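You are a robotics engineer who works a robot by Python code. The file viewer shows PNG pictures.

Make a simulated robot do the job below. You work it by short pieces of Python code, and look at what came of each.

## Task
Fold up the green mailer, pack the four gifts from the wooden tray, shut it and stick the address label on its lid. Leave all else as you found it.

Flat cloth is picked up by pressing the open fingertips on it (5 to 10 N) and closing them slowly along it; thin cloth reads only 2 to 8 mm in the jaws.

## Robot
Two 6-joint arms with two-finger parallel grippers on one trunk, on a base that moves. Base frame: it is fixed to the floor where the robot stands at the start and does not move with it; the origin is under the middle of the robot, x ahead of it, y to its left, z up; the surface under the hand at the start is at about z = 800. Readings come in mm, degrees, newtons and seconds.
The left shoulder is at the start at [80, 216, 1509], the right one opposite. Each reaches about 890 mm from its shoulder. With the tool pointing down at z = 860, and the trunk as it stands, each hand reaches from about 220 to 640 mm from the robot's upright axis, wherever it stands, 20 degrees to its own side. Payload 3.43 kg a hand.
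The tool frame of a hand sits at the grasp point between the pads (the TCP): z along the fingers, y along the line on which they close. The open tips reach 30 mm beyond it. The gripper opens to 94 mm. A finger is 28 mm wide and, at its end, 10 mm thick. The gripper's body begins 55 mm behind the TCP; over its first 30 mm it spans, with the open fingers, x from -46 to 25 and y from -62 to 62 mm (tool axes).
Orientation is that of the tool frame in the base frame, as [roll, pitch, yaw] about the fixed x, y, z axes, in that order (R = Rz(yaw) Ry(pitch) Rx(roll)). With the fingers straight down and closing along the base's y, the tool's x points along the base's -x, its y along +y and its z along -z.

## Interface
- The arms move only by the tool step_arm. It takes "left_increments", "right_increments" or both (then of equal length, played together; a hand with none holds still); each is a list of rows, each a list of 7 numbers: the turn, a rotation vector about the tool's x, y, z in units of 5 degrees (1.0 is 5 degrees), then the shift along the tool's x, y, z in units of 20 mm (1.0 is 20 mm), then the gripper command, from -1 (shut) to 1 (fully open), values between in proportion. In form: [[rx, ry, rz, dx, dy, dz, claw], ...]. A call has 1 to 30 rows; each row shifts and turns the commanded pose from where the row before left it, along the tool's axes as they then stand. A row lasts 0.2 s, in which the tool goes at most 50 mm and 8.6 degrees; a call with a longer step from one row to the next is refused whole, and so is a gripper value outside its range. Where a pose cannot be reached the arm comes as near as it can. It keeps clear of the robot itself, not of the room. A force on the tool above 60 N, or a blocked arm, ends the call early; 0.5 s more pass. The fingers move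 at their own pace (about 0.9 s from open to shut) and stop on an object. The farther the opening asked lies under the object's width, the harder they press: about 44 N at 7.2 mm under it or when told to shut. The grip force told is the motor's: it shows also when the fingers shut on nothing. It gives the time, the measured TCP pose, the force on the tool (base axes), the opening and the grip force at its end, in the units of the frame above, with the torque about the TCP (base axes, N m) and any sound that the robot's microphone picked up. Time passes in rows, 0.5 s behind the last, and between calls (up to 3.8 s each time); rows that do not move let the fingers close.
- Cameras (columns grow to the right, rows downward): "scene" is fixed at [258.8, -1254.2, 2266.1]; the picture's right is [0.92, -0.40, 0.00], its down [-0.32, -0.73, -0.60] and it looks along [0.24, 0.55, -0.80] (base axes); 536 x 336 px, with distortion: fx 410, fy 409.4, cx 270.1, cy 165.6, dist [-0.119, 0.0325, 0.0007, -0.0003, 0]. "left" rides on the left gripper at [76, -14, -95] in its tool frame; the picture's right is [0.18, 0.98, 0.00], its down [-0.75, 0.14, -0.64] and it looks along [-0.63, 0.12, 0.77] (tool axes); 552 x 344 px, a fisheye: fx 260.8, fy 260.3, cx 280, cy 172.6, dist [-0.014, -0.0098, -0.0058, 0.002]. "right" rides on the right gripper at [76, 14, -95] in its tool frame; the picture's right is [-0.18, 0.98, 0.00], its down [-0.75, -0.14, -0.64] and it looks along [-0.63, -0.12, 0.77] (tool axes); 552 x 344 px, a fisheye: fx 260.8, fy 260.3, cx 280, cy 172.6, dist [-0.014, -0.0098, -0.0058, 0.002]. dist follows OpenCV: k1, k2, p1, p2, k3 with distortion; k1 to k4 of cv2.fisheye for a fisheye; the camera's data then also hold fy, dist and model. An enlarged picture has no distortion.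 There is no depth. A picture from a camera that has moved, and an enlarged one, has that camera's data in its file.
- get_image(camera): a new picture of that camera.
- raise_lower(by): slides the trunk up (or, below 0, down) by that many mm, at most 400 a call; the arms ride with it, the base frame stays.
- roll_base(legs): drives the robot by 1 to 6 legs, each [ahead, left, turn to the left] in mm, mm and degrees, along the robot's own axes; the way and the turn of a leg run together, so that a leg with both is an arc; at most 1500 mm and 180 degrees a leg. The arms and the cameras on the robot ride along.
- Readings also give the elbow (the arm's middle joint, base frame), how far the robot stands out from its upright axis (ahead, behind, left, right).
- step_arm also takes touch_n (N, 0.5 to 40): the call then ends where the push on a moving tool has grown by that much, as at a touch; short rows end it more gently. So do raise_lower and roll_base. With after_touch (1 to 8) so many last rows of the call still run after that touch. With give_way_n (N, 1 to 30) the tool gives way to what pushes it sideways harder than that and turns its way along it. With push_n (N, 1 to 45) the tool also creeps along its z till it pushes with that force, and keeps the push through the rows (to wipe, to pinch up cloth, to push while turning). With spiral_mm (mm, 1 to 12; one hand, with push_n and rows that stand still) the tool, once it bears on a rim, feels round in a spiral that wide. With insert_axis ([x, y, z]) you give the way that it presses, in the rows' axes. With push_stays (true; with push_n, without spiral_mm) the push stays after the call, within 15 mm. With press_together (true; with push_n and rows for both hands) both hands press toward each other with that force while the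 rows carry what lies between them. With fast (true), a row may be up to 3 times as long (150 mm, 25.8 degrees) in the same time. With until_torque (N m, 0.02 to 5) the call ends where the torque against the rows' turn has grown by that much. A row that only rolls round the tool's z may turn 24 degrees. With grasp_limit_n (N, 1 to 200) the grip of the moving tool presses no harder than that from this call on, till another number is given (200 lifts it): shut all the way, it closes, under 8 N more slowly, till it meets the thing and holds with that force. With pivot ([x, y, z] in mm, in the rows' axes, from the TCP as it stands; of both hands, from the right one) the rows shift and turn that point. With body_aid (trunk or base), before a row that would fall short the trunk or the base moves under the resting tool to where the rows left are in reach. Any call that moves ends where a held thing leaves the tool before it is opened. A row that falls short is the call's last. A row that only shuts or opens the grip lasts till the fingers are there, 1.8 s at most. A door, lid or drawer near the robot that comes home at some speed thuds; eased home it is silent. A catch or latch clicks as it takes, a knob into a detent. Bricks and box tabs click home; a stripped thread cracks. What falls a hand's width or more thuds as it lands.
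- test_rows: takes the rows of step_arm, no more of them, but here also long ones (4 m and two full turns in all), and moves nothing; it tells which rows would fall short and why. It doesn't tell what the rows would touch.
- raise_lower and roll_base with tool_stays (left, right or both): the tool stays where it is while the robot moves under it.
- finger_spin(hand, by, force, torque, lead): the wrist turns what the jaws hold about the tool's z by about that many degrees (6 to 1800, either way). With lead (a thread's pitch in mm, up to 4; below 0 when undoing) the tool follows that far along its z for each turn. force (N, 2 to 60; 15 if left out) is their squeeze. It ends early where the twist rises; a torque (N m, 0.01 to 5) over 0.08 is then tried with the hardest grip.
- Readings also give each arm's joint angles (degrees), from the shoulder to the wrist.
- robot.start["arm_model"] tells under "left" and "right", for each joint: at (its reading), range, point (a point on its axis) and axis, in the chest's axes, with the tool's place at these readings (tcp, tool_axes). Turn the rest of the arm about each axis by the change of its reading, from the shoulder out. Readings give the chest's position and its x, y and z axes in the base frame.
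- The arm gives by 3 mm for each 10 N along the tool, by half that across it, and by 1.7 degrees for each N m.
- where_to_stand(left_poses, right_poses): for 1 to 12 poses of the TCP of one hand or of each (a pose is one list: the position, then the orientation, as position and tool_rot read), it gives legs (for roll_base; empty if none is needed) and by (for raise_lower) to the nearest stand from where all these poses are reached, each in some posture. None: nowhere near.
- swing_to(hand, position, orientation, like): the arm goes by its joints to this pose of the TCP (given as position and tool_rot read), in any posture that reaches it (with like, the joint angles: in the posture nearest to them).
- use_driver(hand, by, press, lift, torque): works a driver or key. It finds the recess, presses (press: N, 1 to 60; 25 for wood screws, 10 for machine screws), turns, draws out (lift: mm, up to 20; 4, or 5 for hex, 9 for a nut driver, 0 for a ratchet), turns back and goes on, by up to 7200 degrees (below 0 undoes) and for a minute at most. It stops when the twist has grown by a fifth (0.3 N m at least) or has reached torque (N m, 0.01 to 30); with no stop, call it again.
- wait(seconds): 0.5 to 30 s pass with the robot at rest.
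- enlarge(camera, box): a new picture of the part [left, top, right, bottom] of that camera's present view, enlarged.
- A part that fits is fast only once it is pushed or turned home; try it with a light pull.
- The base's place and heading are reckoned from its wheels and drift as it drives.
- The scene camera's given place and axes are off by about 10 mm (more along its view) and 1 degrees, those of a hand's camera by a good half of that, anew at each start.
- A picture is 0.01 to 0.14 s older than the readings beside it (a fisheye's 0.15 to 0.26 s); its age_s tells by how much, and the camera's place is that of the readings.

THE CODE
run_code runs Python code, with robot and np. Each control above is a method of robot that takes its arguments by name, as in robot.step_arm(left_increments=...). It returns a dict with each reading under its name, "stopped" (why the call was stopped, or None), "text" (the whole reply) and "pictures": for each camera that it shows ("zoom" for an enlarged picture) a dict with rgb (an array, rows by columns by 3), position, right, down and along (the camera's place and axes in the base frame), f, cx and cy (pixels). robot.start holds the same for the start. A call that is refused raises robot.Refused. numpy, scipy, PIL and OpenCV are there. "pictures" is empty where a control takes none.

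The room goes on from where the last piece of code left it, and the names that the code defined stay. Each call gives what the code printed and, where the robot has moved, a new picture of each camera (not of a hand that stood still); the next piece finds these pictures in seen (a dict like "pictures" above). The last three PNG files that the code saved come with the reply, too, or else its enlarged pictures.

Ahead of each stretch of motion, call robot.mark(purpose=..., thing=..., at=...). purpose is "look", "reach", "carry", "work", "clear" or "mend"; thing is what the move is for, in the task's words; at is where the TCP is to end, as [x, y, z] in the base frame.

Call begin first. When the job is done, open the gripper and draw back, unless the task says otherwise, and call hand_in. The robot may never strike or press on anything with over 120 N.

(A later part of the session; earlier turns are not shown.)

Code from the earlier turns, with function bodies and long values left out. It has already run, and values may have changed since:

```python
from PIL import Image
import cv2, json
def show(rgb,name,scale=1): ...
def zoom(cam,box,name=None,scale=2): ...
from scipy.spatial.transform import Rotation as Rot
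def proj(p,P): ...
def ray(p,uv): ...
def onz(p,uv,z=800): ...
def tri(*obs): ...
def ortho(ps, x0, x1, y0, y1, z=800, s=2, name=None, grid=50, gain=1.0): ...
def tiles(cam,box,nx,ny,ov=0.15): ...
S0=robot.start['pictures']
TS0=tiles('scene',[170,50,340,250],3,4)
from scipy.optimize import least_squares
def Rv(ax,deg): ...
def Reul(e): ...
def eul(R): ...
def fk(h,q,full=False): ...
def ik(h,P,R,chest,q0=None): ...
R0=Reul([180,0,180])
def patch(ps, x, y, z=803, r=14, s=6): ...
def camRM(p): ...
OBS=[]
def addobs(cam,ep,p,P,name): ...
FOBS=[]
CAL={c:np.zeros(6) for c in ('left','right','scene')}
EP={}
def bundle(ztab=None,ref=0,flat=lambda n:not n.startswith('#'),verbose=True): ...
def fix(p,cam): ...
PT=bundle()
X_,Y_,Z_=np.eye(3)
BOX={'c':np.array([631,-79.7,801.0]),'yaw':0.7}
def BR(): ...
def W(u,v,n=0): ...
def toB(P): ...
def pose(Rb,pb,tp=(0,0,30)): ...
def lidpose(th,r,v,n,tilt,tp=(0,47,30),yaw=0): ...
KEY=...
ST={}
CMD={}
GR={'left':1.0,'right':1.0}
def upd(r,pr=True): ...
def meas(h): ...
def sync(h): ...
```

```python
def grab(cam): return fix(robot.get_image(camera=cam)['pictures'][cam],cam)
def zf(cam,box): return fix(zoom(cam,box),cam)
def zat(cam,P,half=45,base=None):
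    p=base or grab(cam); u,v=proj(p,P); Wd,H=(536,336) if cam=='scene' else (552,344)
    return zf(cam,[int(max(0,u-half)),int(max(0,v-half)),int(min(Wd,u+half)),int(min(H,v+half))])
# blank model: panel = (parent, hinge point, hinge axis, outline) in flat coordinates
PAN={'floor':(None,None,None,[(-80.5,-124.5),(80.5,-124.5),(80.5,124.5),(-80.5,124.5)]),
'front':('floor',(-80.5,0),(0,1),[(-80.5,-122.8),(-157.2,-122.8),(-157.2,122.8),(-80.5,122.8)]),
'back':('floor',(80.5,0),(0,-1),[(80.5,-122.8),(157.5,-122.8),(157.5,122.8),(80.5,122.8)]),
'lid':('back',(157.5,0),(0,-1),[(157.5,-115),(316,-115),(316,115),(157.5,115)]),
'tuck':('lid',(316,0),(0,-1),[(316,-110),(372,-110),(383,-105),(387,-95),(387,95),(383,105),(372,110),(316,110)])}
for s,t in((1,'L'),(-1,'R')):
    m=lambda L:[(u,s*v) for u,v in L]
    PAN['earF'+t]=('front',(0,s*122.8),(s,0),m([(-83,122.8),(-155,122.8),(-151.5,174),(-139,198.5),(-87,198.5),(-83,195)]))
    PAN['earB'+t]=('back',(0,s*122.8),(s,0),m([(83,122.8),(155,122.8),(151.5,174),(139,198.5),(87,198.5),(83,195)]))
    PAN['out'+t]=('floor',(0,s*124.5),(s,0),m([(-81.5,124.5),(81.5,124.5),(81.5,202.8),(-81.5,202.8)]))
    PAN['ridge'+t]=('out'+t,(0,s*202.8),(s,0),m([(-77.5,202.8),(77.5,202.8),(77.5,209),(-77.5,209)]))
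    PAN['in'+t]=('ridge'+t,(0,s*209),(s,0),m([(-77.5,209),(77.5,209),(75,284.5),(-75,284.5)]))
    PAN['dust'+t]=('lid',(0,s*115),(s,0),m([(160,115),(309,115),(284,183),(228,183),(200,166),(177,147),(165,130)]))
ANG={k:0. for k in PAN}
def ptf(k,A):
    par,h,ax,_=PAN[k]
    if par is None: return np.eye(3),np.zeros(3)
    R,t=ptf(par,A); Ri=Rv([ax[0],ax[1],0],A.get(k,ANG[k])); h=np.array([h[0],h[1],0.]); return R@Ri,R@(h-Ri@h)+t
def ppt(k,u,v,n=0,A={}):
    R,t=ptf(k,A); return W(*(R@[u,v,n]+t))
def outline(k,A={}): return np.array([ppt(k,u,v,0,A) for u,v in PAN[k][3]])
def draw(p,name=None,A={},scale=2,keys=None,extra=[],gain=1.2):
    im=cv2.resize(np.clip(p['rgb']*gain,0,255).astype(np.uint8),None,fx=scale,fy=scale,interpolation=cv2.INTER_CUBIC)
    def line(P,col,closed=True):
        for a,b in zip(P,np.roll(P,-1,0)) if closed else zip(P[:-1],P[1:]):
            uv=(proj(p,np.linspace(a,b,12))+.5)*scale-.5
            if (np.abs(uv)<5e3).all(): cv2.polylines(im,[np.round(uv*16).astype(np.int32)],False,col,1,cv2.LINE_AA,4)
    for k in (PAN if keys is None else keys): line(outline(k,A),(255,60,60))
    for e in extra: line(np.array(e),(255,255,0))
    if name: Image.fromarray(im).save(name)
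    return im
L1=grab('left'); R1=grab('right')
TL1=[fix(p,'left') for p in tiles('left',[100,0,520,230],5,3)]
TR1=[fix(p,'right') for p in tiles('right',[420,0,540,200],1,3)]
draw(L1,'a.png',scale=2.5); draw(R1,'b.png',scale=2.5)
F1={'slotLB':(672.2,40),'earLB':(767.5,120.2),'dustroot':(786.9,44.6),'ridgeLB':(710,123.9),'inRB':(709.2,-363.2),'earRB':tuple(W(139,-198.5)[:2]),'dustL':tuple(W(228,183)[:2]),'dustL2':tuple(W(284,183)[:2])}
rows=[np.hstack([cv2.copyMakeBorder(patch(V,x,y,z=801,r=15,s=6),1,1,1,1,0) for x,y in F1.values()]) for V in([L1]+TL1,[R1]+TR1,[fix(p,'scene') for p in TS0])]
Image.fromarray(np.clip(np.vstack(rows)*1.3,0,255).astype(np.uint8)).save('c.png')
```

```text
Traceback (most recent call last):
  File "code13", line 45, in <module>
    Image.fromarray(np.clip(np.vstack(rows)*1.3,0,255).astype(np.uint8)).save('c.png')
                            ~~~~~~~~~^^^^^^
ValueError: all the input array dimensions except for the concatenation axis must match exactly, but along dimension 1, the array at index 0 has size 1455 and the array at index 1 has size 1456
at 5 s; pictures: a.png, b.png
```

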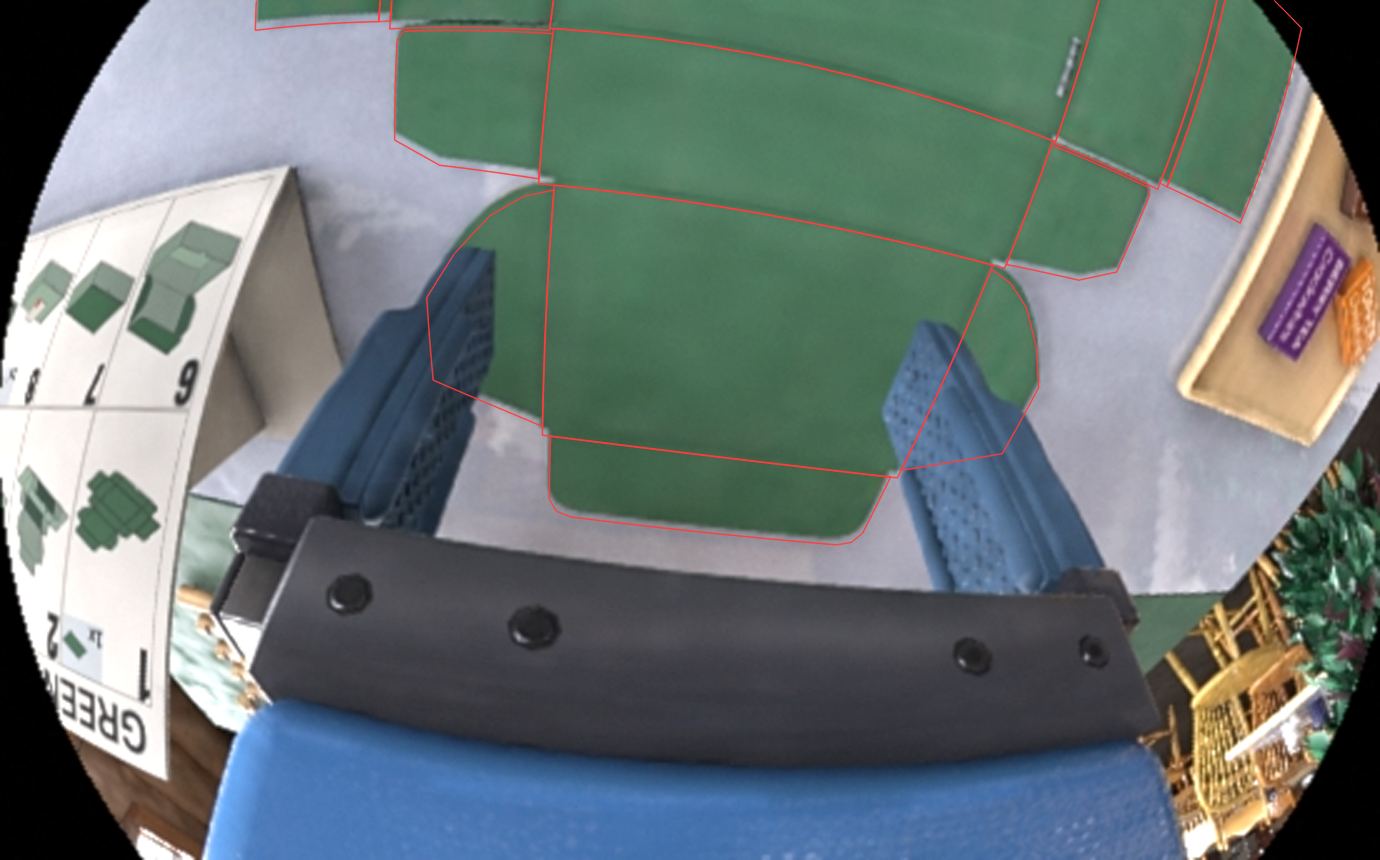

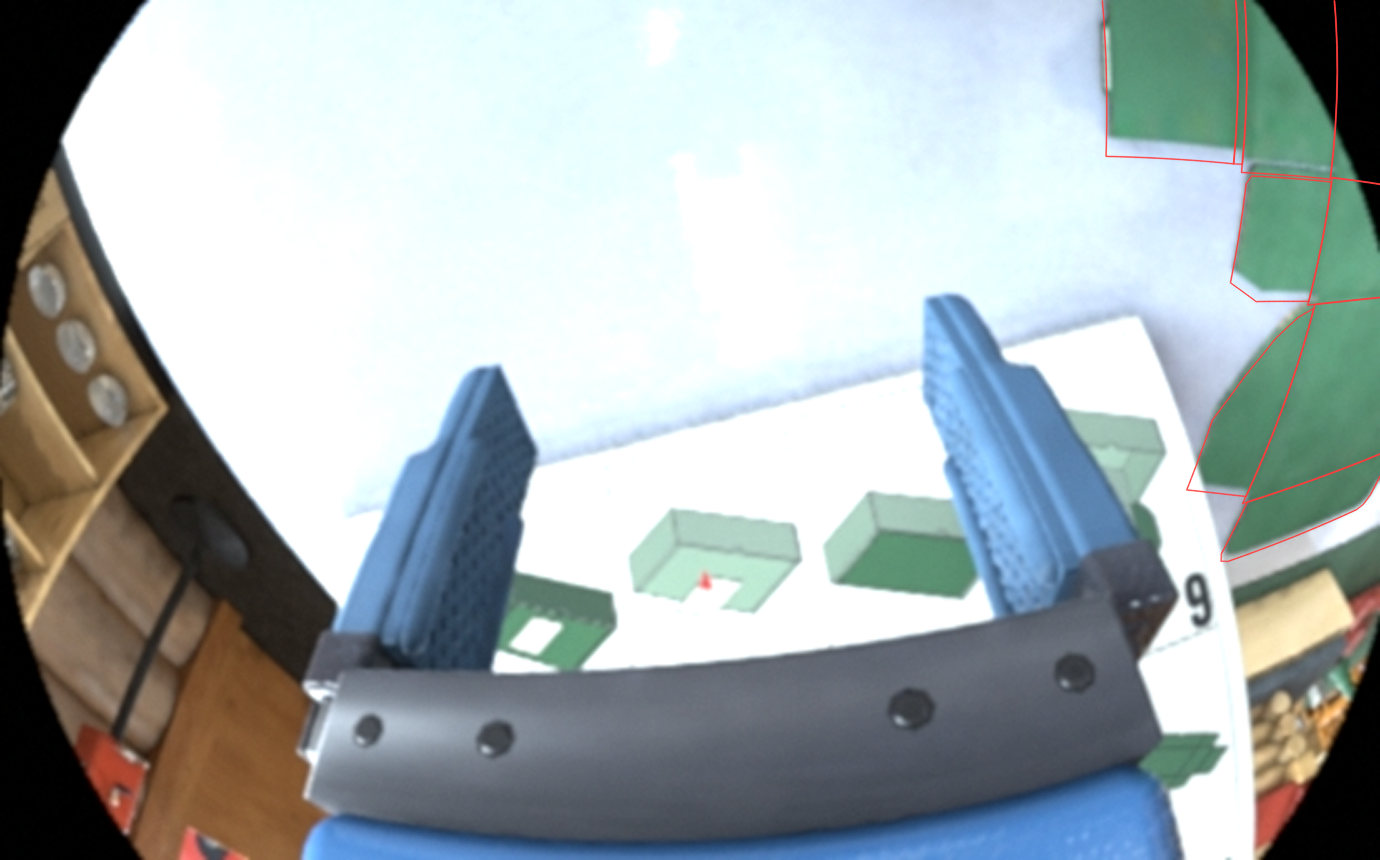

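```python
def patch(ps,x,y,z=801,r=15,s=6):
    best=None; n=2*r*s
    for p in ps:
        c=proj(p,np.array([[x+a,y+b,z] for a in(-r,r) for b in(-r,r)],float)); h,w=p['rgb'].shape[:2]
        if (c[:,0]>1).all() and (c[:,0]<w-2).all() and (c[:,1]>1).all() and (c[:,1]<h-2).all():
            sc=np.linalg.norm(c[0]-c[3])
            if best is None or sc>best[0]: best=(sc,p)
    if best is None: return np.zeros((n,n,3),np.uint8)
    p=best[1]; Xg,Yg=np.meshgrid(x+r-np.arange(n)/s,y+r-np.arange(n)/s,indexing='ij')
    uv=proj(p,np.stack([Xg,Yg,np.full_like(Xg,z)],-1)).astype(np.float32)
    im=cv2.remap(p['rgb'],uv[...,0],uv[...,1],cv2.INTER_CUBIC); cv2.drawMarker(im,(n//2,n//2),(255,0,0),cv2.MARKER_CROSS,9,1)
    return im
F1={'slotLB':(672.2,40),'earLB':(767.5,120.2),'dustroot':(786.9,44.6),'ridgeLB':(710,123.9),'inRB':(709.2,-363.2),'earRB':tuple(W(139,-198.5)[:2]),'dustL':tuple(W(228,183)[:2])}
rows=[np.hstack([patch(V,x,y,z=801,r=20,s=5) for x,y in F1.values()]) for V in([L1]+TL1,[R1]+TR1,[fix(p,'scene') for p in TS0])]
Image.fromarray(np.clip(np.vstack(rows)*1.3,0,255).astype(np.uint8)).save('c.png')
```

```text
at 5 s; pictures: c.png
```

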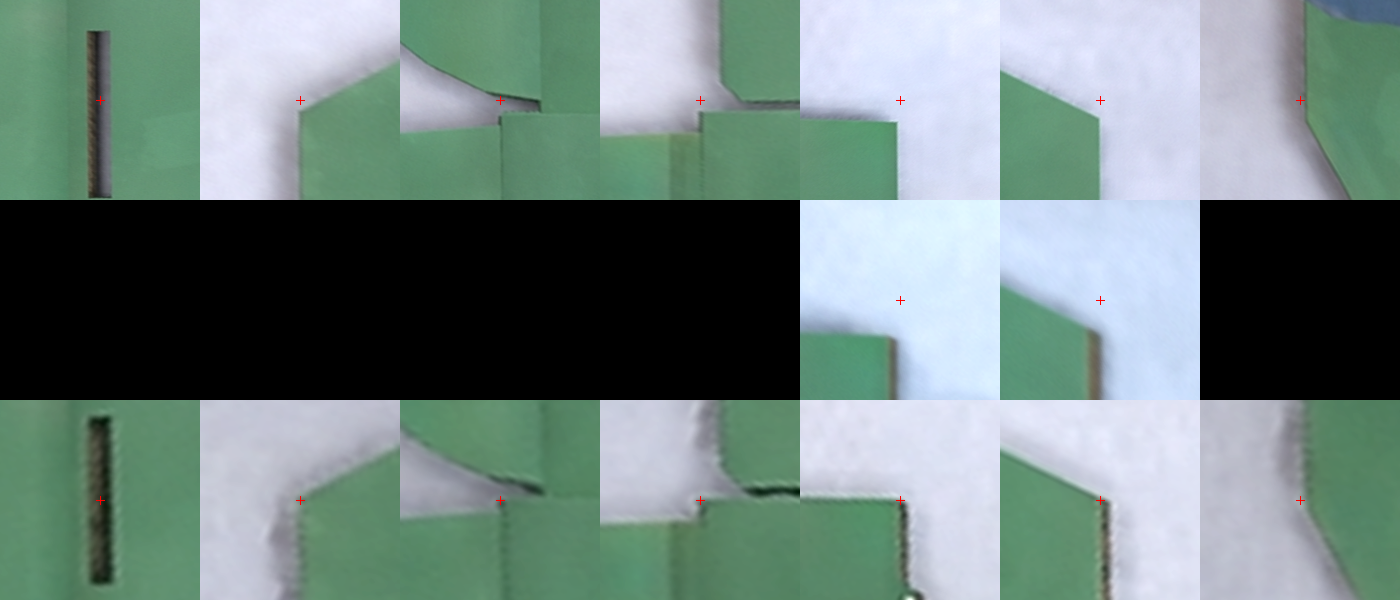

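```python
def addobs2(p,P,name,ep=1):
    d=np.linalg.solve(camRM(p),np.asarray(P,float)-p['position']); raw=p['raw']
    OBS.append((p['cam'],ep,np.array(raw['position'],float),camRM(raw),d/np.linalg.norm(d),name))
SC=fix(S0['scene'],'scene')
for p,pk in ((L1,{'slotLB':(98,114),'earLB':(100,111),'dustroot':(100,116),'ridgeLB':(101,113),'inRB':(97,122),'earRB':(99,118),'dustL':(107,119)}),(R1,{'inRB':(89,137),'earRB':(87,130)}),(SC,{'earRB':(101,100),'dustL':(108,105)})):
    for n,(u,v) in pk.items(): addobs2(p,[F1[n][0]-(v-100)/5,F1[n][1]-(u-100)/5,801],n)
PT=bundle(ref=1)
def setbox():
    a=(PT['slotLB']+PT['slotLF'])/2; e=PT['slotLF']-PT['slotRF']; e2=PT['fwL']-PT['fwR']; e3=PT['earLB']-PT['earRB']
    yaw=np.degrees(np.mean([np.arctan2(-w[0],w[1]) for w in(e,e2,e3)])); BOX['yaw']=yaw; BOX['c']=a-Rv(Z_,yaw)@[0,np.linalg.norm(e)/2,0]
setbox(); print(BOX)
for n in PT: print(n,toB(PT[n]).round(1))

def slerp(Ra,Rb,t): return Rot.from_rotvec(Rot.from_matrix(Rb@Ra.T).as_rotvec()*t).as_matrix()@Ra
def ang(Ra,Rb): return np.degrees(Rot.from_matrix(Rb@Ra.T).magnitude())
def dense(h,wps,v=36,w=7,smooth=0,start=None):
    # wps: (P,R[,grip]); returns fine samples and their time in rows
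    P,R=start or CMD[h]; g=GR[h]; S=[(np.array(P),R,g)]
    for wp in wps:
        P2,R2=np.array(wp[0],float),wp[1]; g2=wp[2] if len(wp)>2 else g
        n=max(1,int(np.ceil(10*max(np.linalg.norm(P2-P)/v,ang(R,R2)/w))))
        for i in range(1,n+1): t=i/n; S.append((P+(P2-P)*t,slerp(R,R2,t),g+(g2-g)*t))
        P,R,g=P2,R2,g2
    Ps=np.array([s[0] for s in S]); Q=Rot.from_matrix([s[1] for s in S]).as_quat(); G=np.array([s[2] for s in S])
    for i in range(1,len(Q)):
        if Q[i]@Q[i-1]<0: Q[i]*=-1
    for _ in range(smooth):
        Ps[1:-1]=(Ps[:-2]+2*Ps[1:-1]+Ps[2:])/4; Q[1:-1]=(Q[:-2]+2*Q[1:-1]+Q[2:])/4
    Rs=Rot.from_quat(Q); dt=np.maximum(np.linalg.norm(np.diff(Ps,axis=0),axis=1)/v,np.degrees((Rs[1:]*Rs[:-1].inv()).magnitude())/w)+1e-6
    return Ps,Rs,G,np.r_[0,np.cumsum(dt)]
def sample(D,n,ease=True):
    from scipy.spatial.transform import Slerp
    Ps,Rs,G,T=D; wt=np.ones(n)
    if ease and n>=4: wt[0]=.5; wt[-1]=.4; wt[-2]=.8
    ts=np.minimum(np.cumsum(wt)/wt.sum()*T[-1],T[-1]); Rr=Slerp(T,Rs)(ts).as_matrix()
    return [(np.array([np.interp(t,T,Ps[:,k]) for k in range(3)]),Rr[i],float(np.interp(t,T,G))) for i,t in enumerate(ts)]
def torows(h,poses,start=None):
    P,R=start or CMD[h]; rows=[]
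    for P2,R2,g in poses:
        rows.append([float(a) for a in np.r_[np.degrees(Rot.from_matrix(R.T@R2).as_rotvec())/5,R.T@(P2-P)/20,np.clip(g,-1,1)]]); P,R=P2,R2
    return rows
def plan(left=None,right=None,v=36,w=7,smooth=0,n=None,ease=True,hold=0):
    Ds={h:dense(h,wp,v,w,smooth) for h,wp in(('left',left),('right',right)) if wp is not None}
    if n is None:
        n=max(1,int(np.ceil(max(D[3][-1] for D in Ds.values())-1e-3)))
        if ease and n>=3: n+=2
    out={h:sample(D,n,ease) for h,D in Ds.items()}
    for h in out: out[h]+= [out[h][-1]]*hold
    return out
def test(pl):
    r=robot.test_rows(**{h+'_increments':torows(h,p) for h,p in pl.items()}); print(len(list(pl.values())[0]),'rows:',r['text'][:700])
def brief(r,hs):
    print('t',r['time_s'],'stopped:',r['stopped'],[l for l in r['text'].split('\n') if not l.startswith(('left_','right_','time_s','trunk travel','robot x','stands out','chest'))])
    for h in ('left','right'):
        P,R=meas(h); print('  ',h,'P',P,'cmd-meas',(CMD[h][0]-P).round(1),'dang %.1f'%ang(R,CMD[h][1]),'F',ST[h+'_force'],'T',ST[h+'_wrist_torque'],'open',ST[h+'_opening'],ST[h+'_grasp_force'],'q',[round(a) for a in ST[h+'_joint angles']])
def run(pl,**kw):
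    N=len(list(pl.values())[0])
    for i in range(0,N,30):
        r=upd(robot.step_arm(**{h+'_increments':torows(h,p[i:i+30]) for h,p in pl.items()},**kw),False)
        for h,p in pl.items():
            q=p[i:i+30][-1]; GR[h]=q[2]
            if r['stopped'] or 'push_n' in kw: sync(h)
            else: CMD[h]=(q[0],q[1])
        brief(r,pl)
        if r['stopped']: break
    return r
def og(mm): return mm/47-1
Lpre=lidpose(0,164,190,22,6); Rpre=pose(Rv(Y_,-30)@R0,(0,-30,25))
pl=plan(left=[(Lpre[0]+[-15,-15,50],Lpre[1]),Lpre],right=[(np.array([650,-330,945.]),slerp(CMD['right'][1],Rpre[1],.5)),(Rpre[0]+[0,-20,50],Rpre[1]),Rpre],smooth=60)
test(pl)
```

```text
rms 0.49 max 2.6 ztop 802.5 g 0.1 {0: array([ 1.36, -1.88,  0.32])}
left [-3.6   0.67  3.    0.29  0.32  0.52]
right [-3.82 -9.13 -1.05  0.61  0.12  0.08]
scene [-13.59  -0.38  31.31   0.33  -0.05   0.57]
{'c': array([627.6216583 , -78.87681763, 802.49943946]), 'yaw': np.float64(0.19900969478678876)}
dustL [225.2 180.3  -0. ]
dustroot [156.1 121.5  -0. ]
earLB [138. 197.  -0.]
earLF [-138.1  198.    -0. ]
earRB [ 137.9 -197.5   -0. ]
earRF [-138.5 -198.    -0. ]
fwL [-156.3  122.7   -0. ]
fwR [-1.563e+02 -1.225e+02 -1.000e-01]
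inRB [  73.8 -283.2   -0. ]
inRF [ -74.6 -283.3    0. ]
notch [-145.4    0.5   -0. ]
ridgeLB [ 80.8 201.3  -0. ]
slotLB [ 42.3 118.5  -0. ]
slotLF [-42.3 119.    0. ]
slotRF [ -42.2 -118.5   -0. ]
15 rows: every row is in reach
at 5 s; pictures: scene
```

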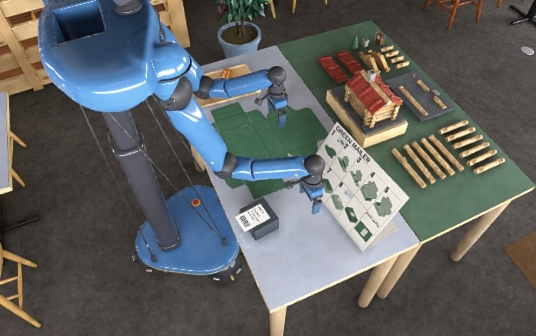

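```python
for k,(par,h,ax,ol) in list(PAN.items()):
    PAN[k]=(par,None if h is None else (h[0]*.994,h[1]*.994),ax,[(u*.994,v*.994) for u,v in ol])
def lidpose(th,r,v,n,tilt,tp=(0,47,30),yaw=0):
    Rl=Rv(Y_,-th); return pose(Rl@Rv(Z_,yaw)@Rv(X_,-tilt)@R0,np.array([80,0,0])+Rl@[r,v,n],tp)
Lpre=lidpose(0,164,186,12,6); Rpre=pose(Rv(Y_,-30)@R0,(0,-20,12))
pl=plan(left=[(Lpre[0]+[-15,-15,50],Lpre[1]),Lpre],right=[(np.array([650,-330,945.]),slerp(CMD['right'][1],Rpre[1],.5)),(Rpre[0]+[0,-20,50],Rpre[1]),Rpre],smooth=60)
robot.mark(purpose='reach',thing='green mailer',at=Lpre[0].tolist())
r=run(pl)
```

```text
t 8.5 stopped: None ["left joints allow a turn about the tool's z of: [170.0, -160.0]", "right joints allow a turn about the tool's z of: [110.0, -220.0]"]
   left P [872.8  65.3 848.6] cmd-meas [-1.7 -0.9  0.6] dang 0.1 F [0.2, 0.0, -0.6] T [-0.03, 0.02, 0.0] open 94.1 0.1 q [-6, 31, 0, 52, 6, -82, 5]
   right P [610.4 -97.4 840.5] cmd-meas [ 2.3 -1.5 -0. ] dang 0.3 F [0.2, 0.2, 0.2] T [0.01, 0.04, 0.01] open 93.9 0.1 q [-50, -16, 0, 104, -24, -70, 54]
at 8 s; pictures: scene, right, left
```

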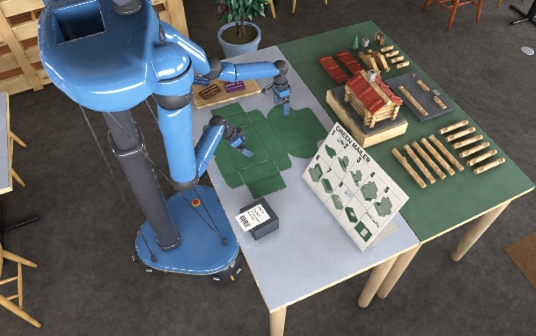

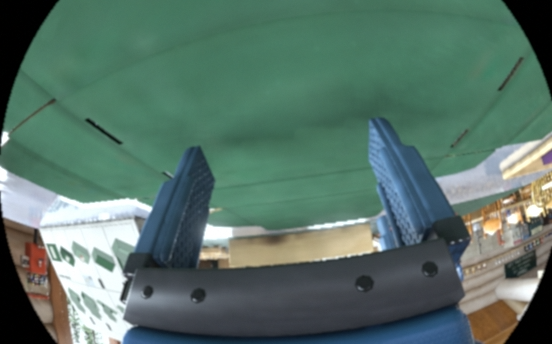

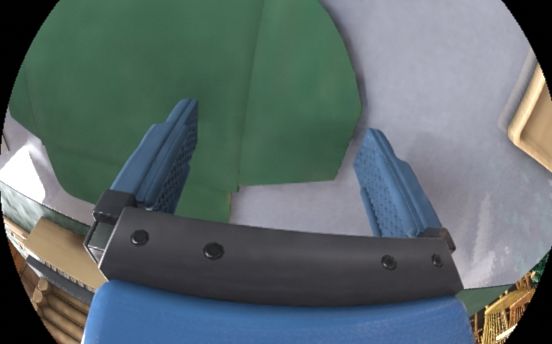

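```python
def rel(h,d,R=None,g=None):
    P,Rc=CMD[h]; return (P+np.asarray(d,float),Rc if R is None else R)+(() if g is None else (g,))
def tip(h,tp=(0,0,30)):
    P,R=meas(h); return P+R@np.asarray(tp,float)
robot.mark(purpose='work',thing='green mailer',at=(CMD['right'][0]+[0,0,-8]).tolist())
r=run(plan(right=[rel('right',[0,0,-14])],n=6,ease=False),touch_n=18)
print([toB(tip('right',(14,s*52,30))).round(1) for s in(1,-1)])
L2=grab('left'); draw(L2,'a.png',scale=2.5)
print(toB(tip('left',(0,47,30))))
ortho(zf('left',[230,20,420,210]),800,960,20,140,z=802.5,s=6,name='b.png',grid=10,gain=1.2);
```

```text
t 10.3 stopped: stopped in row 6 (right hand): the force on the tool changed by as much as was asked; the commanded pose now lies on the row's line, as far along as the tool got ["right joints allow a turn about the tool's z of: [110.0, -220.0]", "stopped in row 6 (right hand): the force on the tool changed by as much as was asked; the commanded pose now lies on the row's line, as far along as the tool got"]
   left P [872.8  65.4 848.8] cmd-meas [-1.7 -1.   0.4] dang 0.1 F [-0.5, 0.3, -0.2] T [0.01, 0.03, 0.02] open 94.1 0.0 q [-6, 31, 0, 52, 6, -82, 6]
   right P [611.6 -97.5 836.4] cmd-meas [0. 0. 0.] dang 0.0 F [1.5, 0.5, 2.1] T [-0.02, -0.05, 0.07] open 93.9 0.2 q [-50, -16, 0, 103, -24, -68, 54]
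[array([-13.3,  33.4,   0.9]), array([-13. , -70.6,   0.9])]
[245.66177491 187.03106721  11.55211883]
at 10 s; pictures: scene, right, a.png, b.png
```

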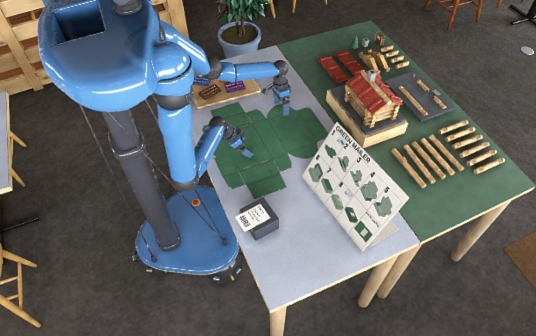

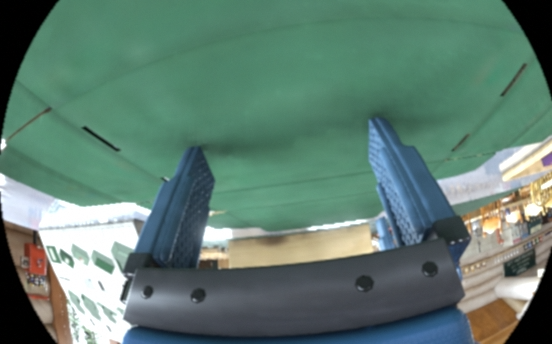

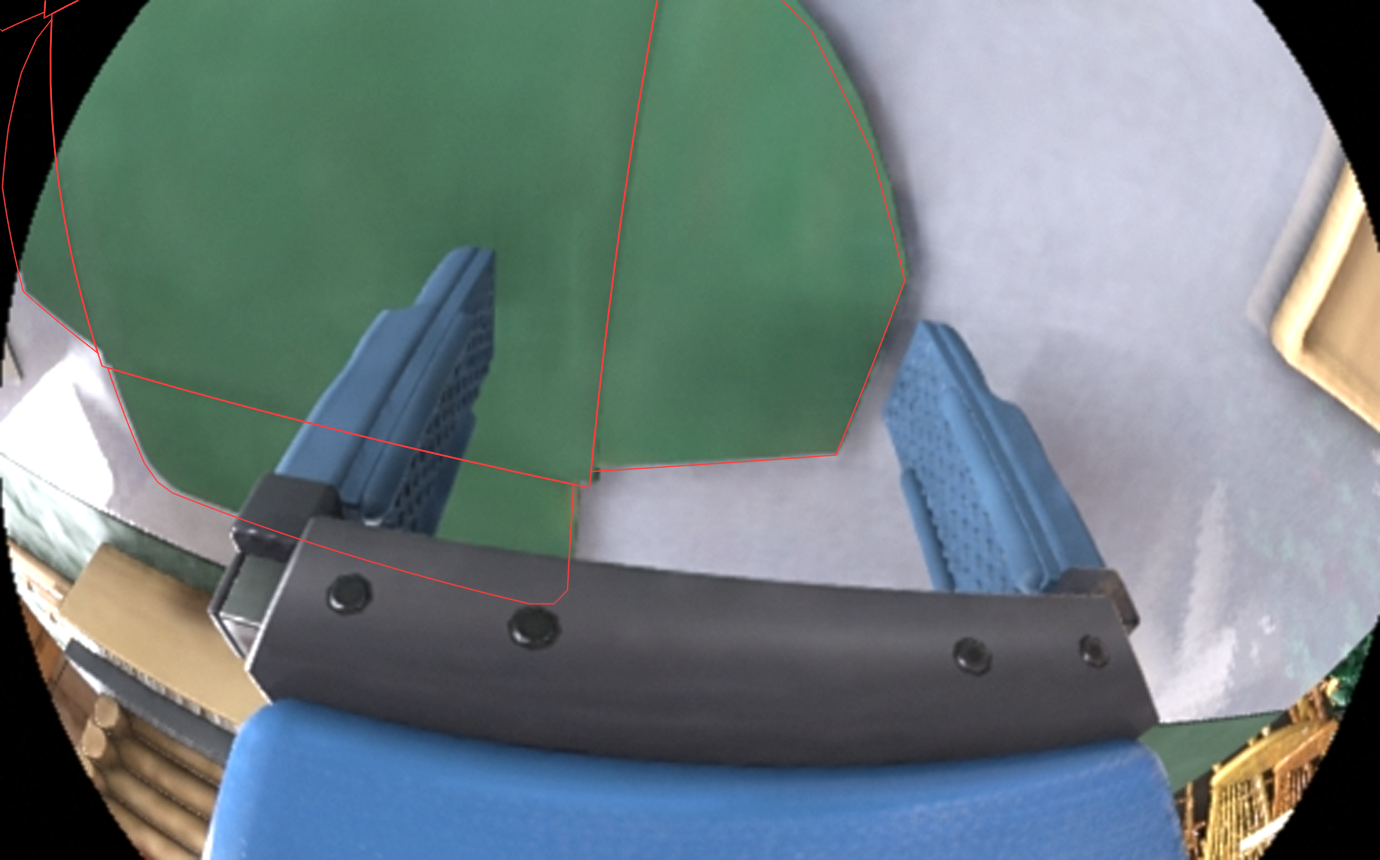

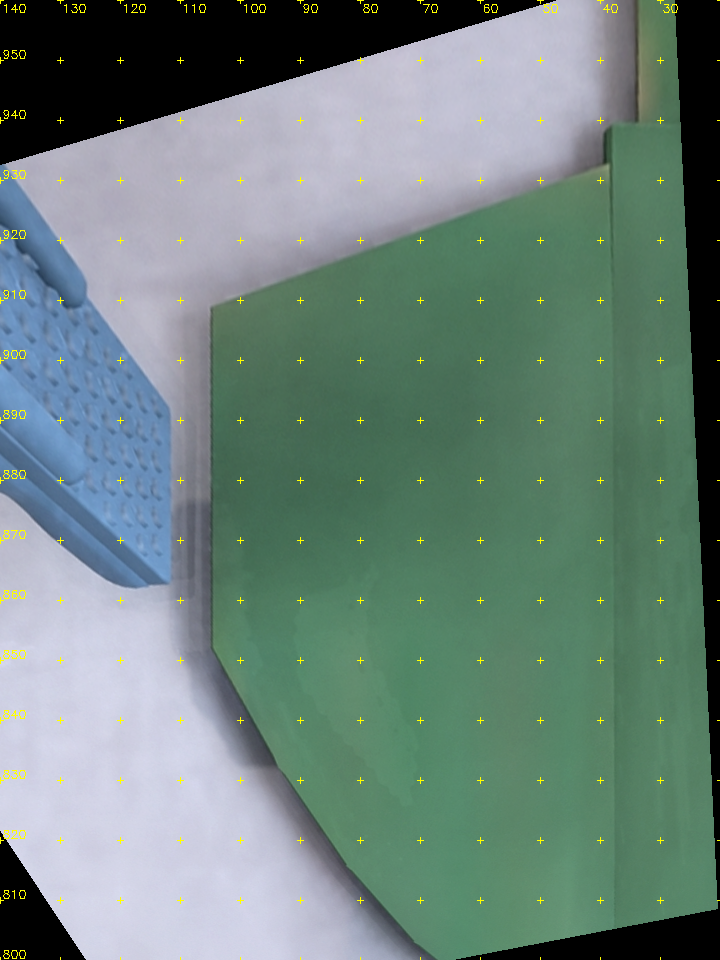

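```python
r=run(plan(right=[rel('right',[0,0,-6])],left=[rel('left',[0,0,-9])],n=3,ease=False))
r=run(plan(left=[rel('left',[0,0,-9])],n=6,ease=False),touch_n=2.5)
print(toB(tip('left',(0,47,30))),toB(tip('left',(0,57,30))))
```

```text
t 11.3 stopped: None ["left joints allow a turn about the tool's z of: [170.0, -160.0]", "right joints allow a turn about the tool's z of: [110.0, -220.0]"]
   left P [871.   64.3 838.6] cmd-meas [0.1 0.1 1.6] dang 0.2 F [0.0, 0.2, -0.2] T [-0.02, 0.03, -0.02] open 94.1 0.0 q [-6, 31, 0, 49, 6, -80, 5]
   right P [611.2 -97.5 836.2] cmd-meas [ 0.4  0.  -5.8] dang 0.3 F [-0.7, -1.7, 15.0] T [-0.1, -0.04, 0.01] open 93.9 0.1 q [-50, -16, 0, 103, -25, -68, 55]
t 12.6 stopped: stopped in row 4 (left hand): the force on the tool changed by as much as was asked; the commanded pose now lies on the row's line, as far along as the tool got ["left joints allow a turn about the tool's z of: [170.0, -160.0]", "stopped in row 4 (left hand): the force on the tool changed by as much as was asked; the commanded pose now lies on the row's line, as far along as the tool got"]
   left P [872.5  63.9 835.9] cmd-meas [0. 0. 0.] dang 0.0 F [0.5, 0.0, -0.5] T [0.0, -0.02, 0.02] open 94.1 0.1 q [-6, 32, 0, 48, 6, -79, 5]
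   right P [611.3 -97.4 836.4] cmd-meas [ 0.3 -0.1 -6. ] dang 0.4 F [1.4, -0.1, 1.7] T [0.01, 0.0, 0.0] open 93.9 0.1 q [-50, -16, 0, 103, -25, -68, 55]
[245.35632697 185.59269905  -1.2717204 ] [245.34058827 195.53971493  -2.2996442 ]
at 13 s; pictures: scene, left
```

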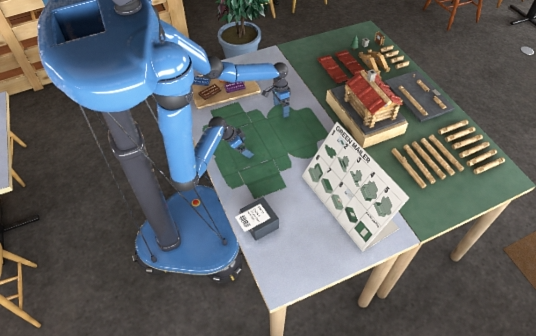

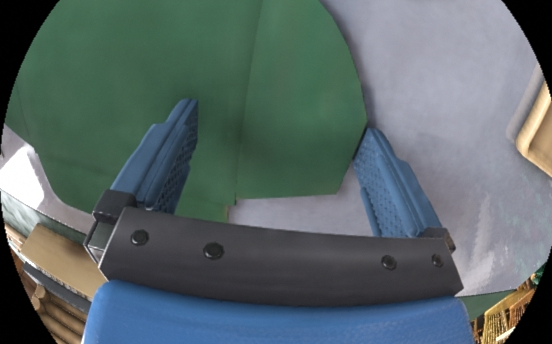

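```python
def still(h,n=2): return [[0,0,0,0,0,0,GR[h]]]*n
def hold(h,N=25,n=4):
    r=upd(robot.step_arm(**{h+'_increments':still(h,n)},push_n=N,push_stays=True),False); sync(h); brief(r,[h]); return r
hold('right',25)
r=run(plan(left=[rel('left',[0,-4.8,0])],n=3,ease=False,hold=3))
print(toB(tip('left',(0,47,30))))
```

```text
t 13.7 stopped: None ["right joints allow a turn about the tool's z of: [110.0, -220.0]"]
   left P [869.1  64.  835.8] cmd-meas [ 3.4 -0.1  0.1] dang 0.1 F [-0.5, 0.5, -0.4] T [0.01, -0.02, -0.01] open 94.1 0.0 q [-6, 32, 0, 48, 6, -79, 5]
   right P [613.4 -96.4 835.3] cmd-meas [0. 0. 0.] dang 0.0 F [-7.3, -2.3, 20.4] T [-0.2, 0.17, -0.17] open 93.9 0.0 q [-50, -15, 0, 103, -24, -68, 54]
t 14.9 stopped: None ["left joints allow a turn about the tool's z of: [170.0, -160.0]"]
   left P [869.5  60.8 835.3] cmd-meas [ 3.  -1.7  0.6] dang 0.2 F [0.1, 5.4, -0.3] T [0.09, -0.01, -0.04] open 94.1 0.1 q [-6, 32, 0, 47, 6, -78, 6]
   right P [613.3 -96.6 836. ] cmd-meas [ 0.1  0.2 -0.7] dang 0.4 F [-6.4, -4.4, 22.2] T [-0.12, 0.12, -0.16] open 93.9 0.1 q [-50, -15, 0, 102, -25, -68, 55]
[242.42152293 182.62386305  -1.71908222]
at 15 s; pictures: scene, left
```

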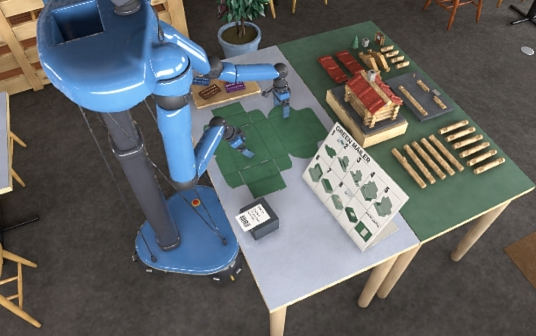

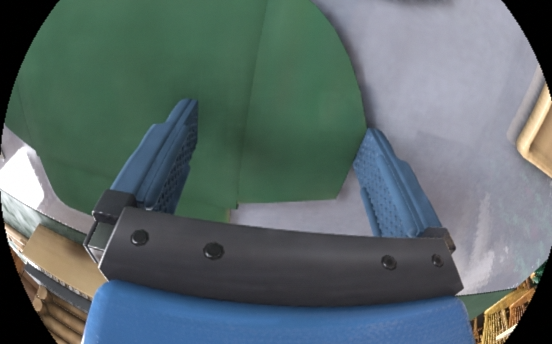

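```python
r=upd(robot.step_arm(left_increments=still('left',2)),False); brief(r,['left'])
```

```text
t 15.4 stopped: None ["left joints allow a turn about the tool's z of: [170.0, -160.0]"]
   left P [869.5  60.8 835.4] cmd-meas [ 3.  -1.7  0.5] dang 0.2 F [1.2, 3.4, 0.2] T [0.13, 0.02, -0.06] open 94.1 0.3 q [-6, 32, 0, 48, 6, -78, 6]
   right P [613.3 -96.6 836. ] cmd-meas [ 0.1  0.2 -0.7] dang 0.3 F [-5.3, -3.5, 23.5] T [-0.12, 0.13, -0.2] open 93.9 0.0 q [-50, -15, 0, 102, -25, -68, 55]
at 15 s; pictures: scene
```

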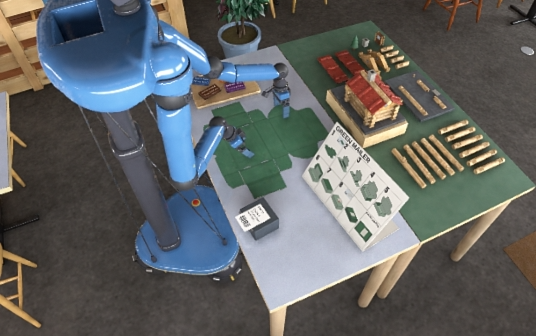

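```python
robot.mark(purpose='work',thing='green mailer back wall',at=(CMD['left'][0]+[0,-3,22]).tolist())
P0,Rl0=CMD['left']; TP=np.array([0,47,30.]); T0=P0+Rl0@TP; H0=W(80,0,0)
def lidp(th,dv):
    Rr=Rv(BR()@Y_,-th); R=Rr@Rl0; T=H0+Rr@(T0-H0)+BR()@Y_*dv
    return (T-R@TP,R,1.0)
pl={'left':[lidp(0,-1),lidp(1.5,-1.5),lidp(4,-2),lidp(6.5,-2.5),lidp(8,-2.8),lidp(8,-2.8),lidp(8,-2.8)]}
r=run(pl)
print(toB(tip('left',TP)))
L2=grab('left'); draw(L2,'a.png',A={'back':8},scale=2.5)
draw(zf('scene',[215,70,345,180]),'b.png',A={'back':8});
```

```text
t 17.6 stopped: None ["left joints allow a turn about the tool's z of: [170.0, -160.0]"]
   left P [864.7  56.2 857.7] cmd-meas [1.6 0.1 0.9] dang 0.2 F [0.1, -1.0, 0.2] T [-0.01, 0.03, 0.01] open 94.1 0.1 q [-7, 24, 0, 64, 5, -79, 6]
   right P [613.5 -96.6 835.9] cmd-meas [-0.1  0.2 -0.6] dang 0.4 F [-7.1, -3.9, 25.3] T [-0.15, 0.12, -0.23] open 93.9 0.0 q [-50, -15, 0, 102, -25, -68, 55]
[242.45215232 177.79858867  20.72343249]
at 18 s; pictures: scene, left, a.png, b.png
```

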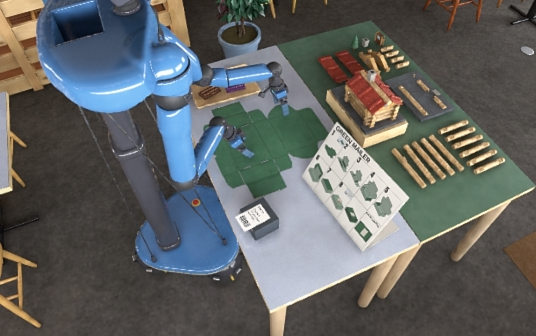

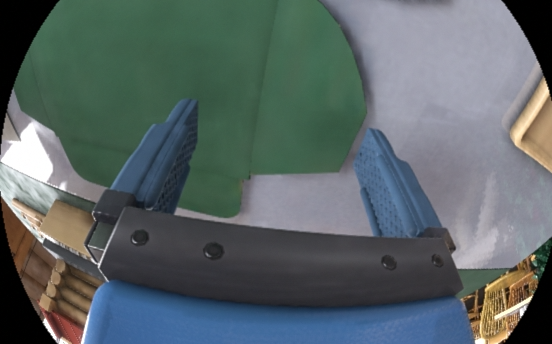

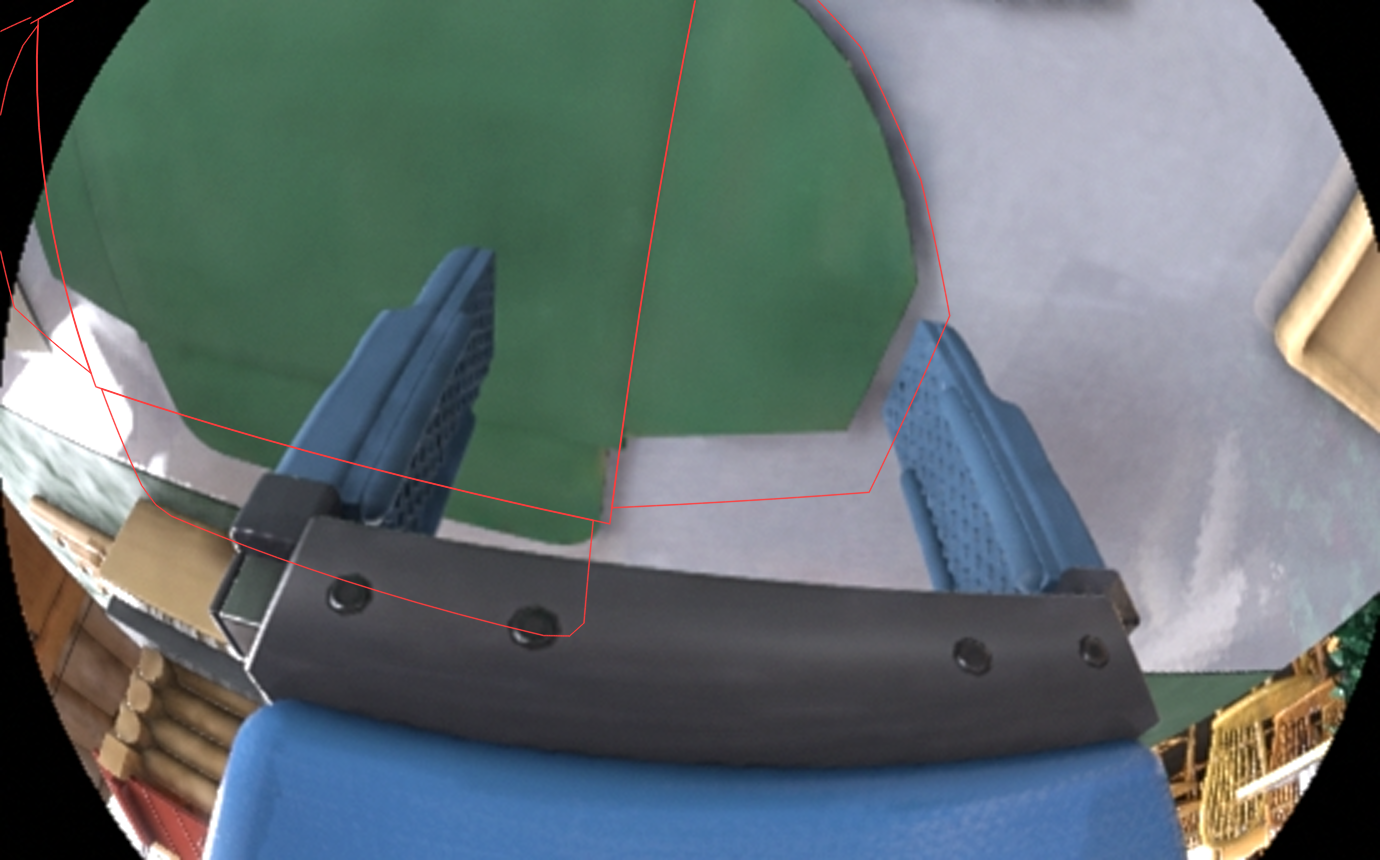

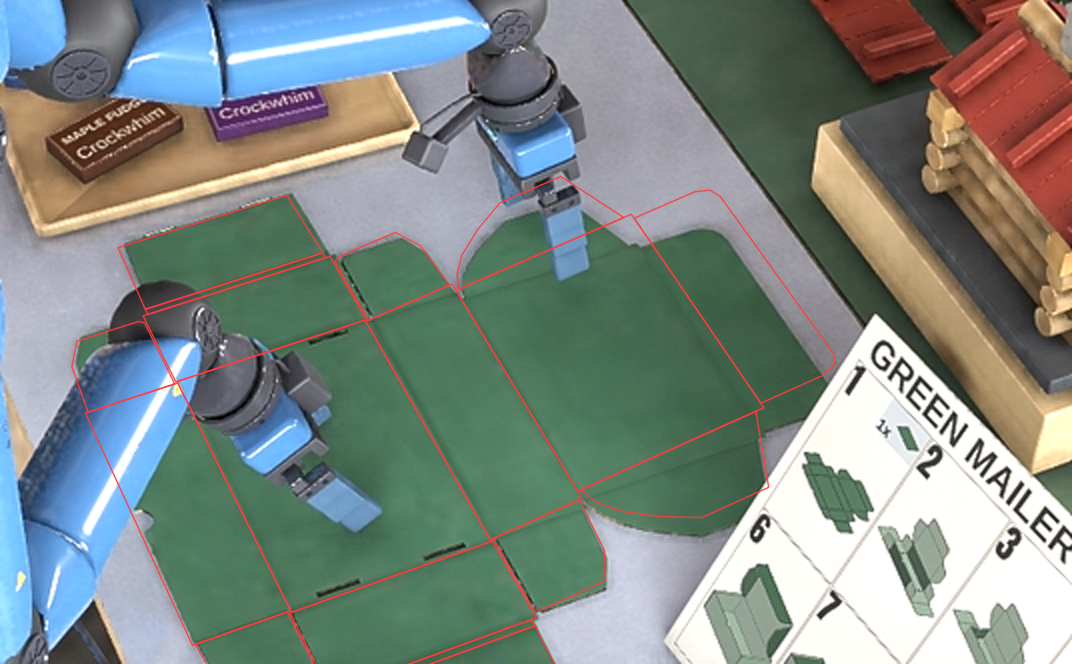

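```python
draw(L2,'a.png',scale=2.5)
draw(zf('scene',[215,70,345,180]),'b.png')
ortho(zf('left',[230,20,420,210]),800,960,20,140,z=802.5,s=6,name='c.png',grid=10,gain=1.2);
```

```text
at 18 s; pictures: a.png, b.png, c.png
```

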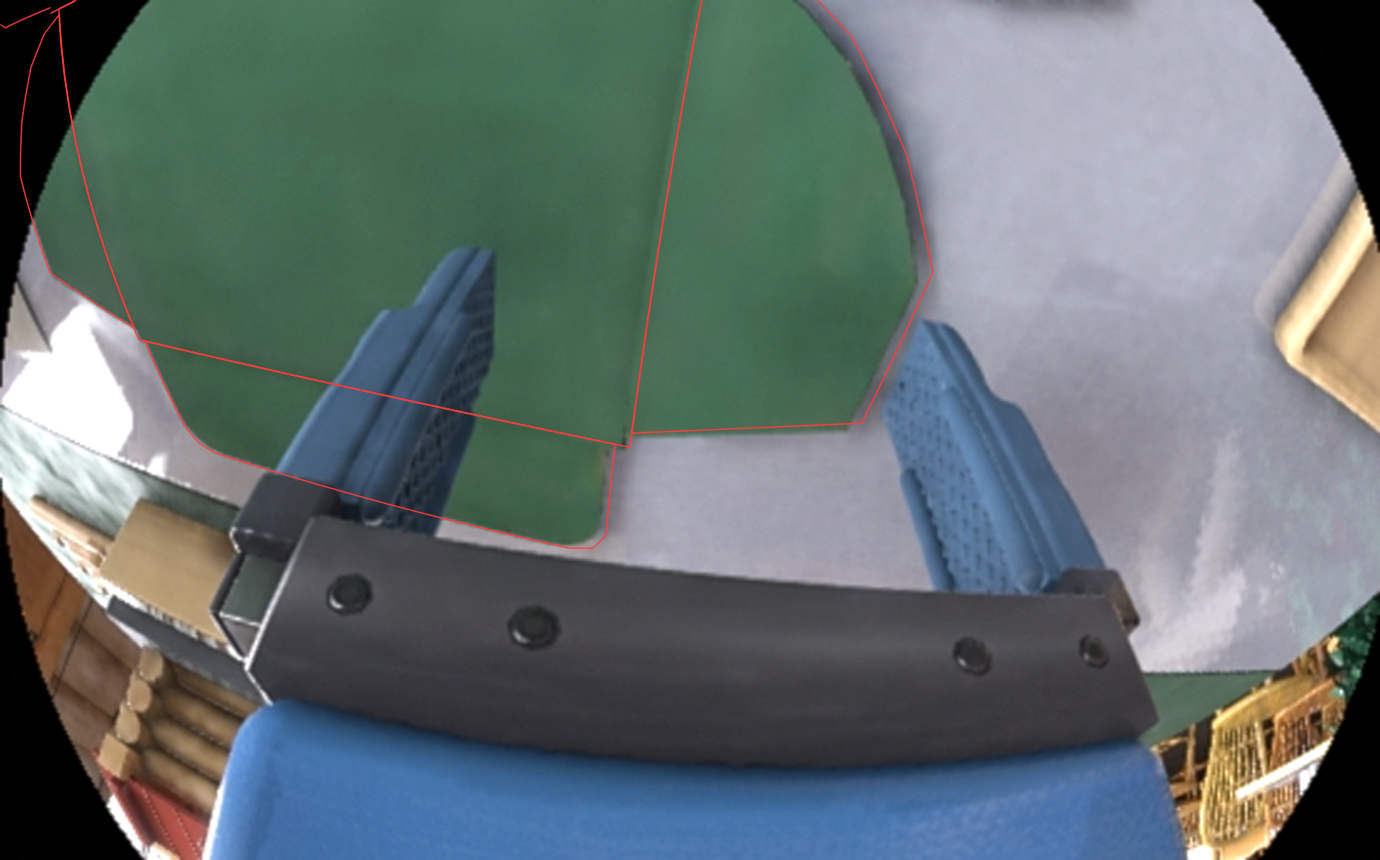

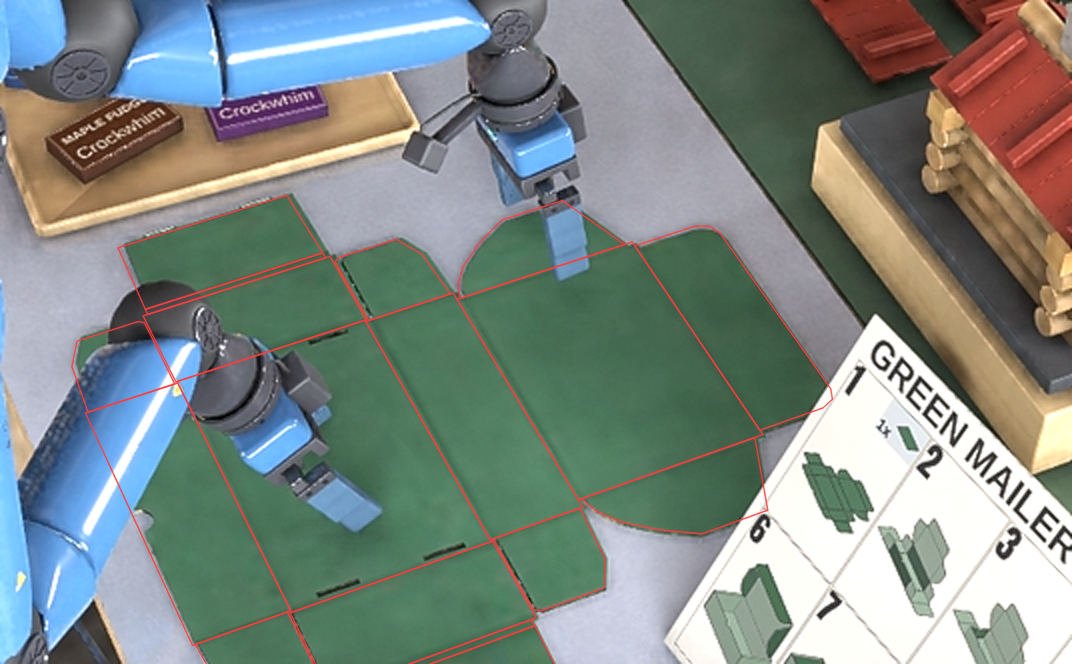

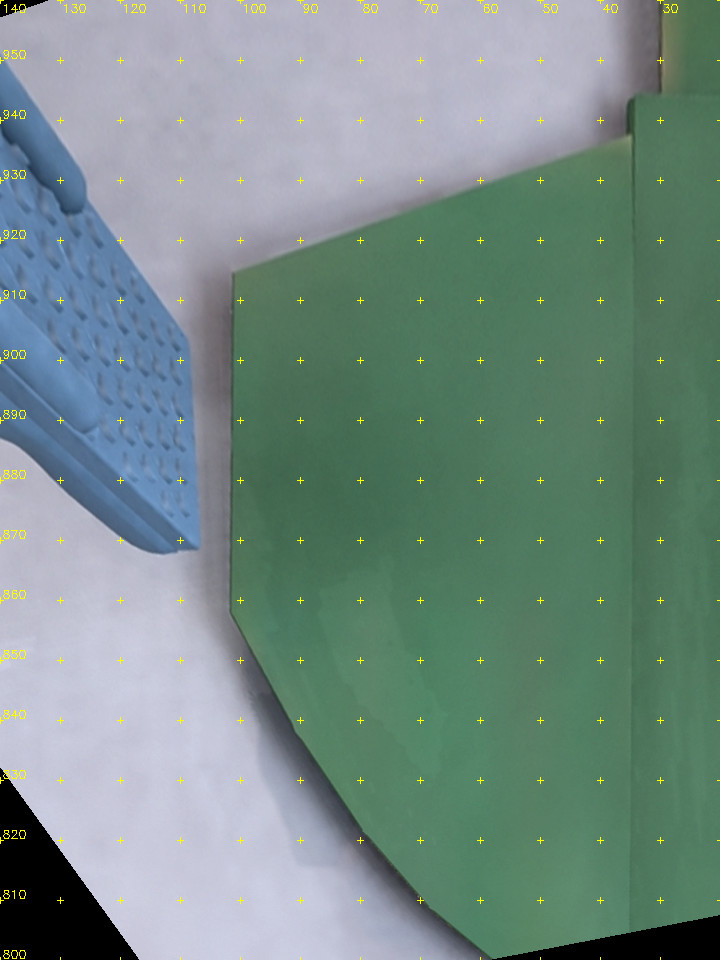

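```python
BOX['c']=BOX['c']+[1.8,-0.6,0]; BOX['yaw']-=0.55
print(W(250,182.5),W(250,115.8))
Lp=lidpose(0,172,186,-2.0,2.5)
robot.mark(purpose='mend',thing='green mailer lid flap',at=Lp[0].tolist())
r=run(plan(left=[(Lp[0]+[0,0,8],Lp[1]),Lp],n=5,hold=2))
print(toB(tip('left',TP)),toB(tip('left',(0,-47,30))))
ortho(zf('left',[230,20,420,210]),820,960,20,130,z=802.5,s=7,name='c.png',grid=10,gain=1.2);
```

```text
[880.53494384 101.48828349 802.49943946] [880.12634644  34.78953502 802.49943946]
t 19.1 stopped: None ["left joints allow a turn about the tool's z of: [170.0, -160.0]"]
   left P [881.3  59.1 831.7] cmd-meas [1.  0.2 0.8] dang 0.3 F [0.3, -0.2, 0.3] T [0.0, 0.02, 0.03] open 94.1 0.1 q [-7, 36, 0, 39, 2, -75, 7]
   right P [613.5 -96.6 835.9] cmd-meas [-0.1  0.2 -0.6] dang 0.4 F [-6.8, -4.1, 25.0] T [-0.15, 0.15, -0.15] open 93.9 0.0 q [-50, -15, 0, 102, -25, -68, 55]
[251.33482913 185.81878573  -2.74108549] [250.91292093  91.90218637   1.19520198]
at 19 s; pictures: scene, left, c.png
```

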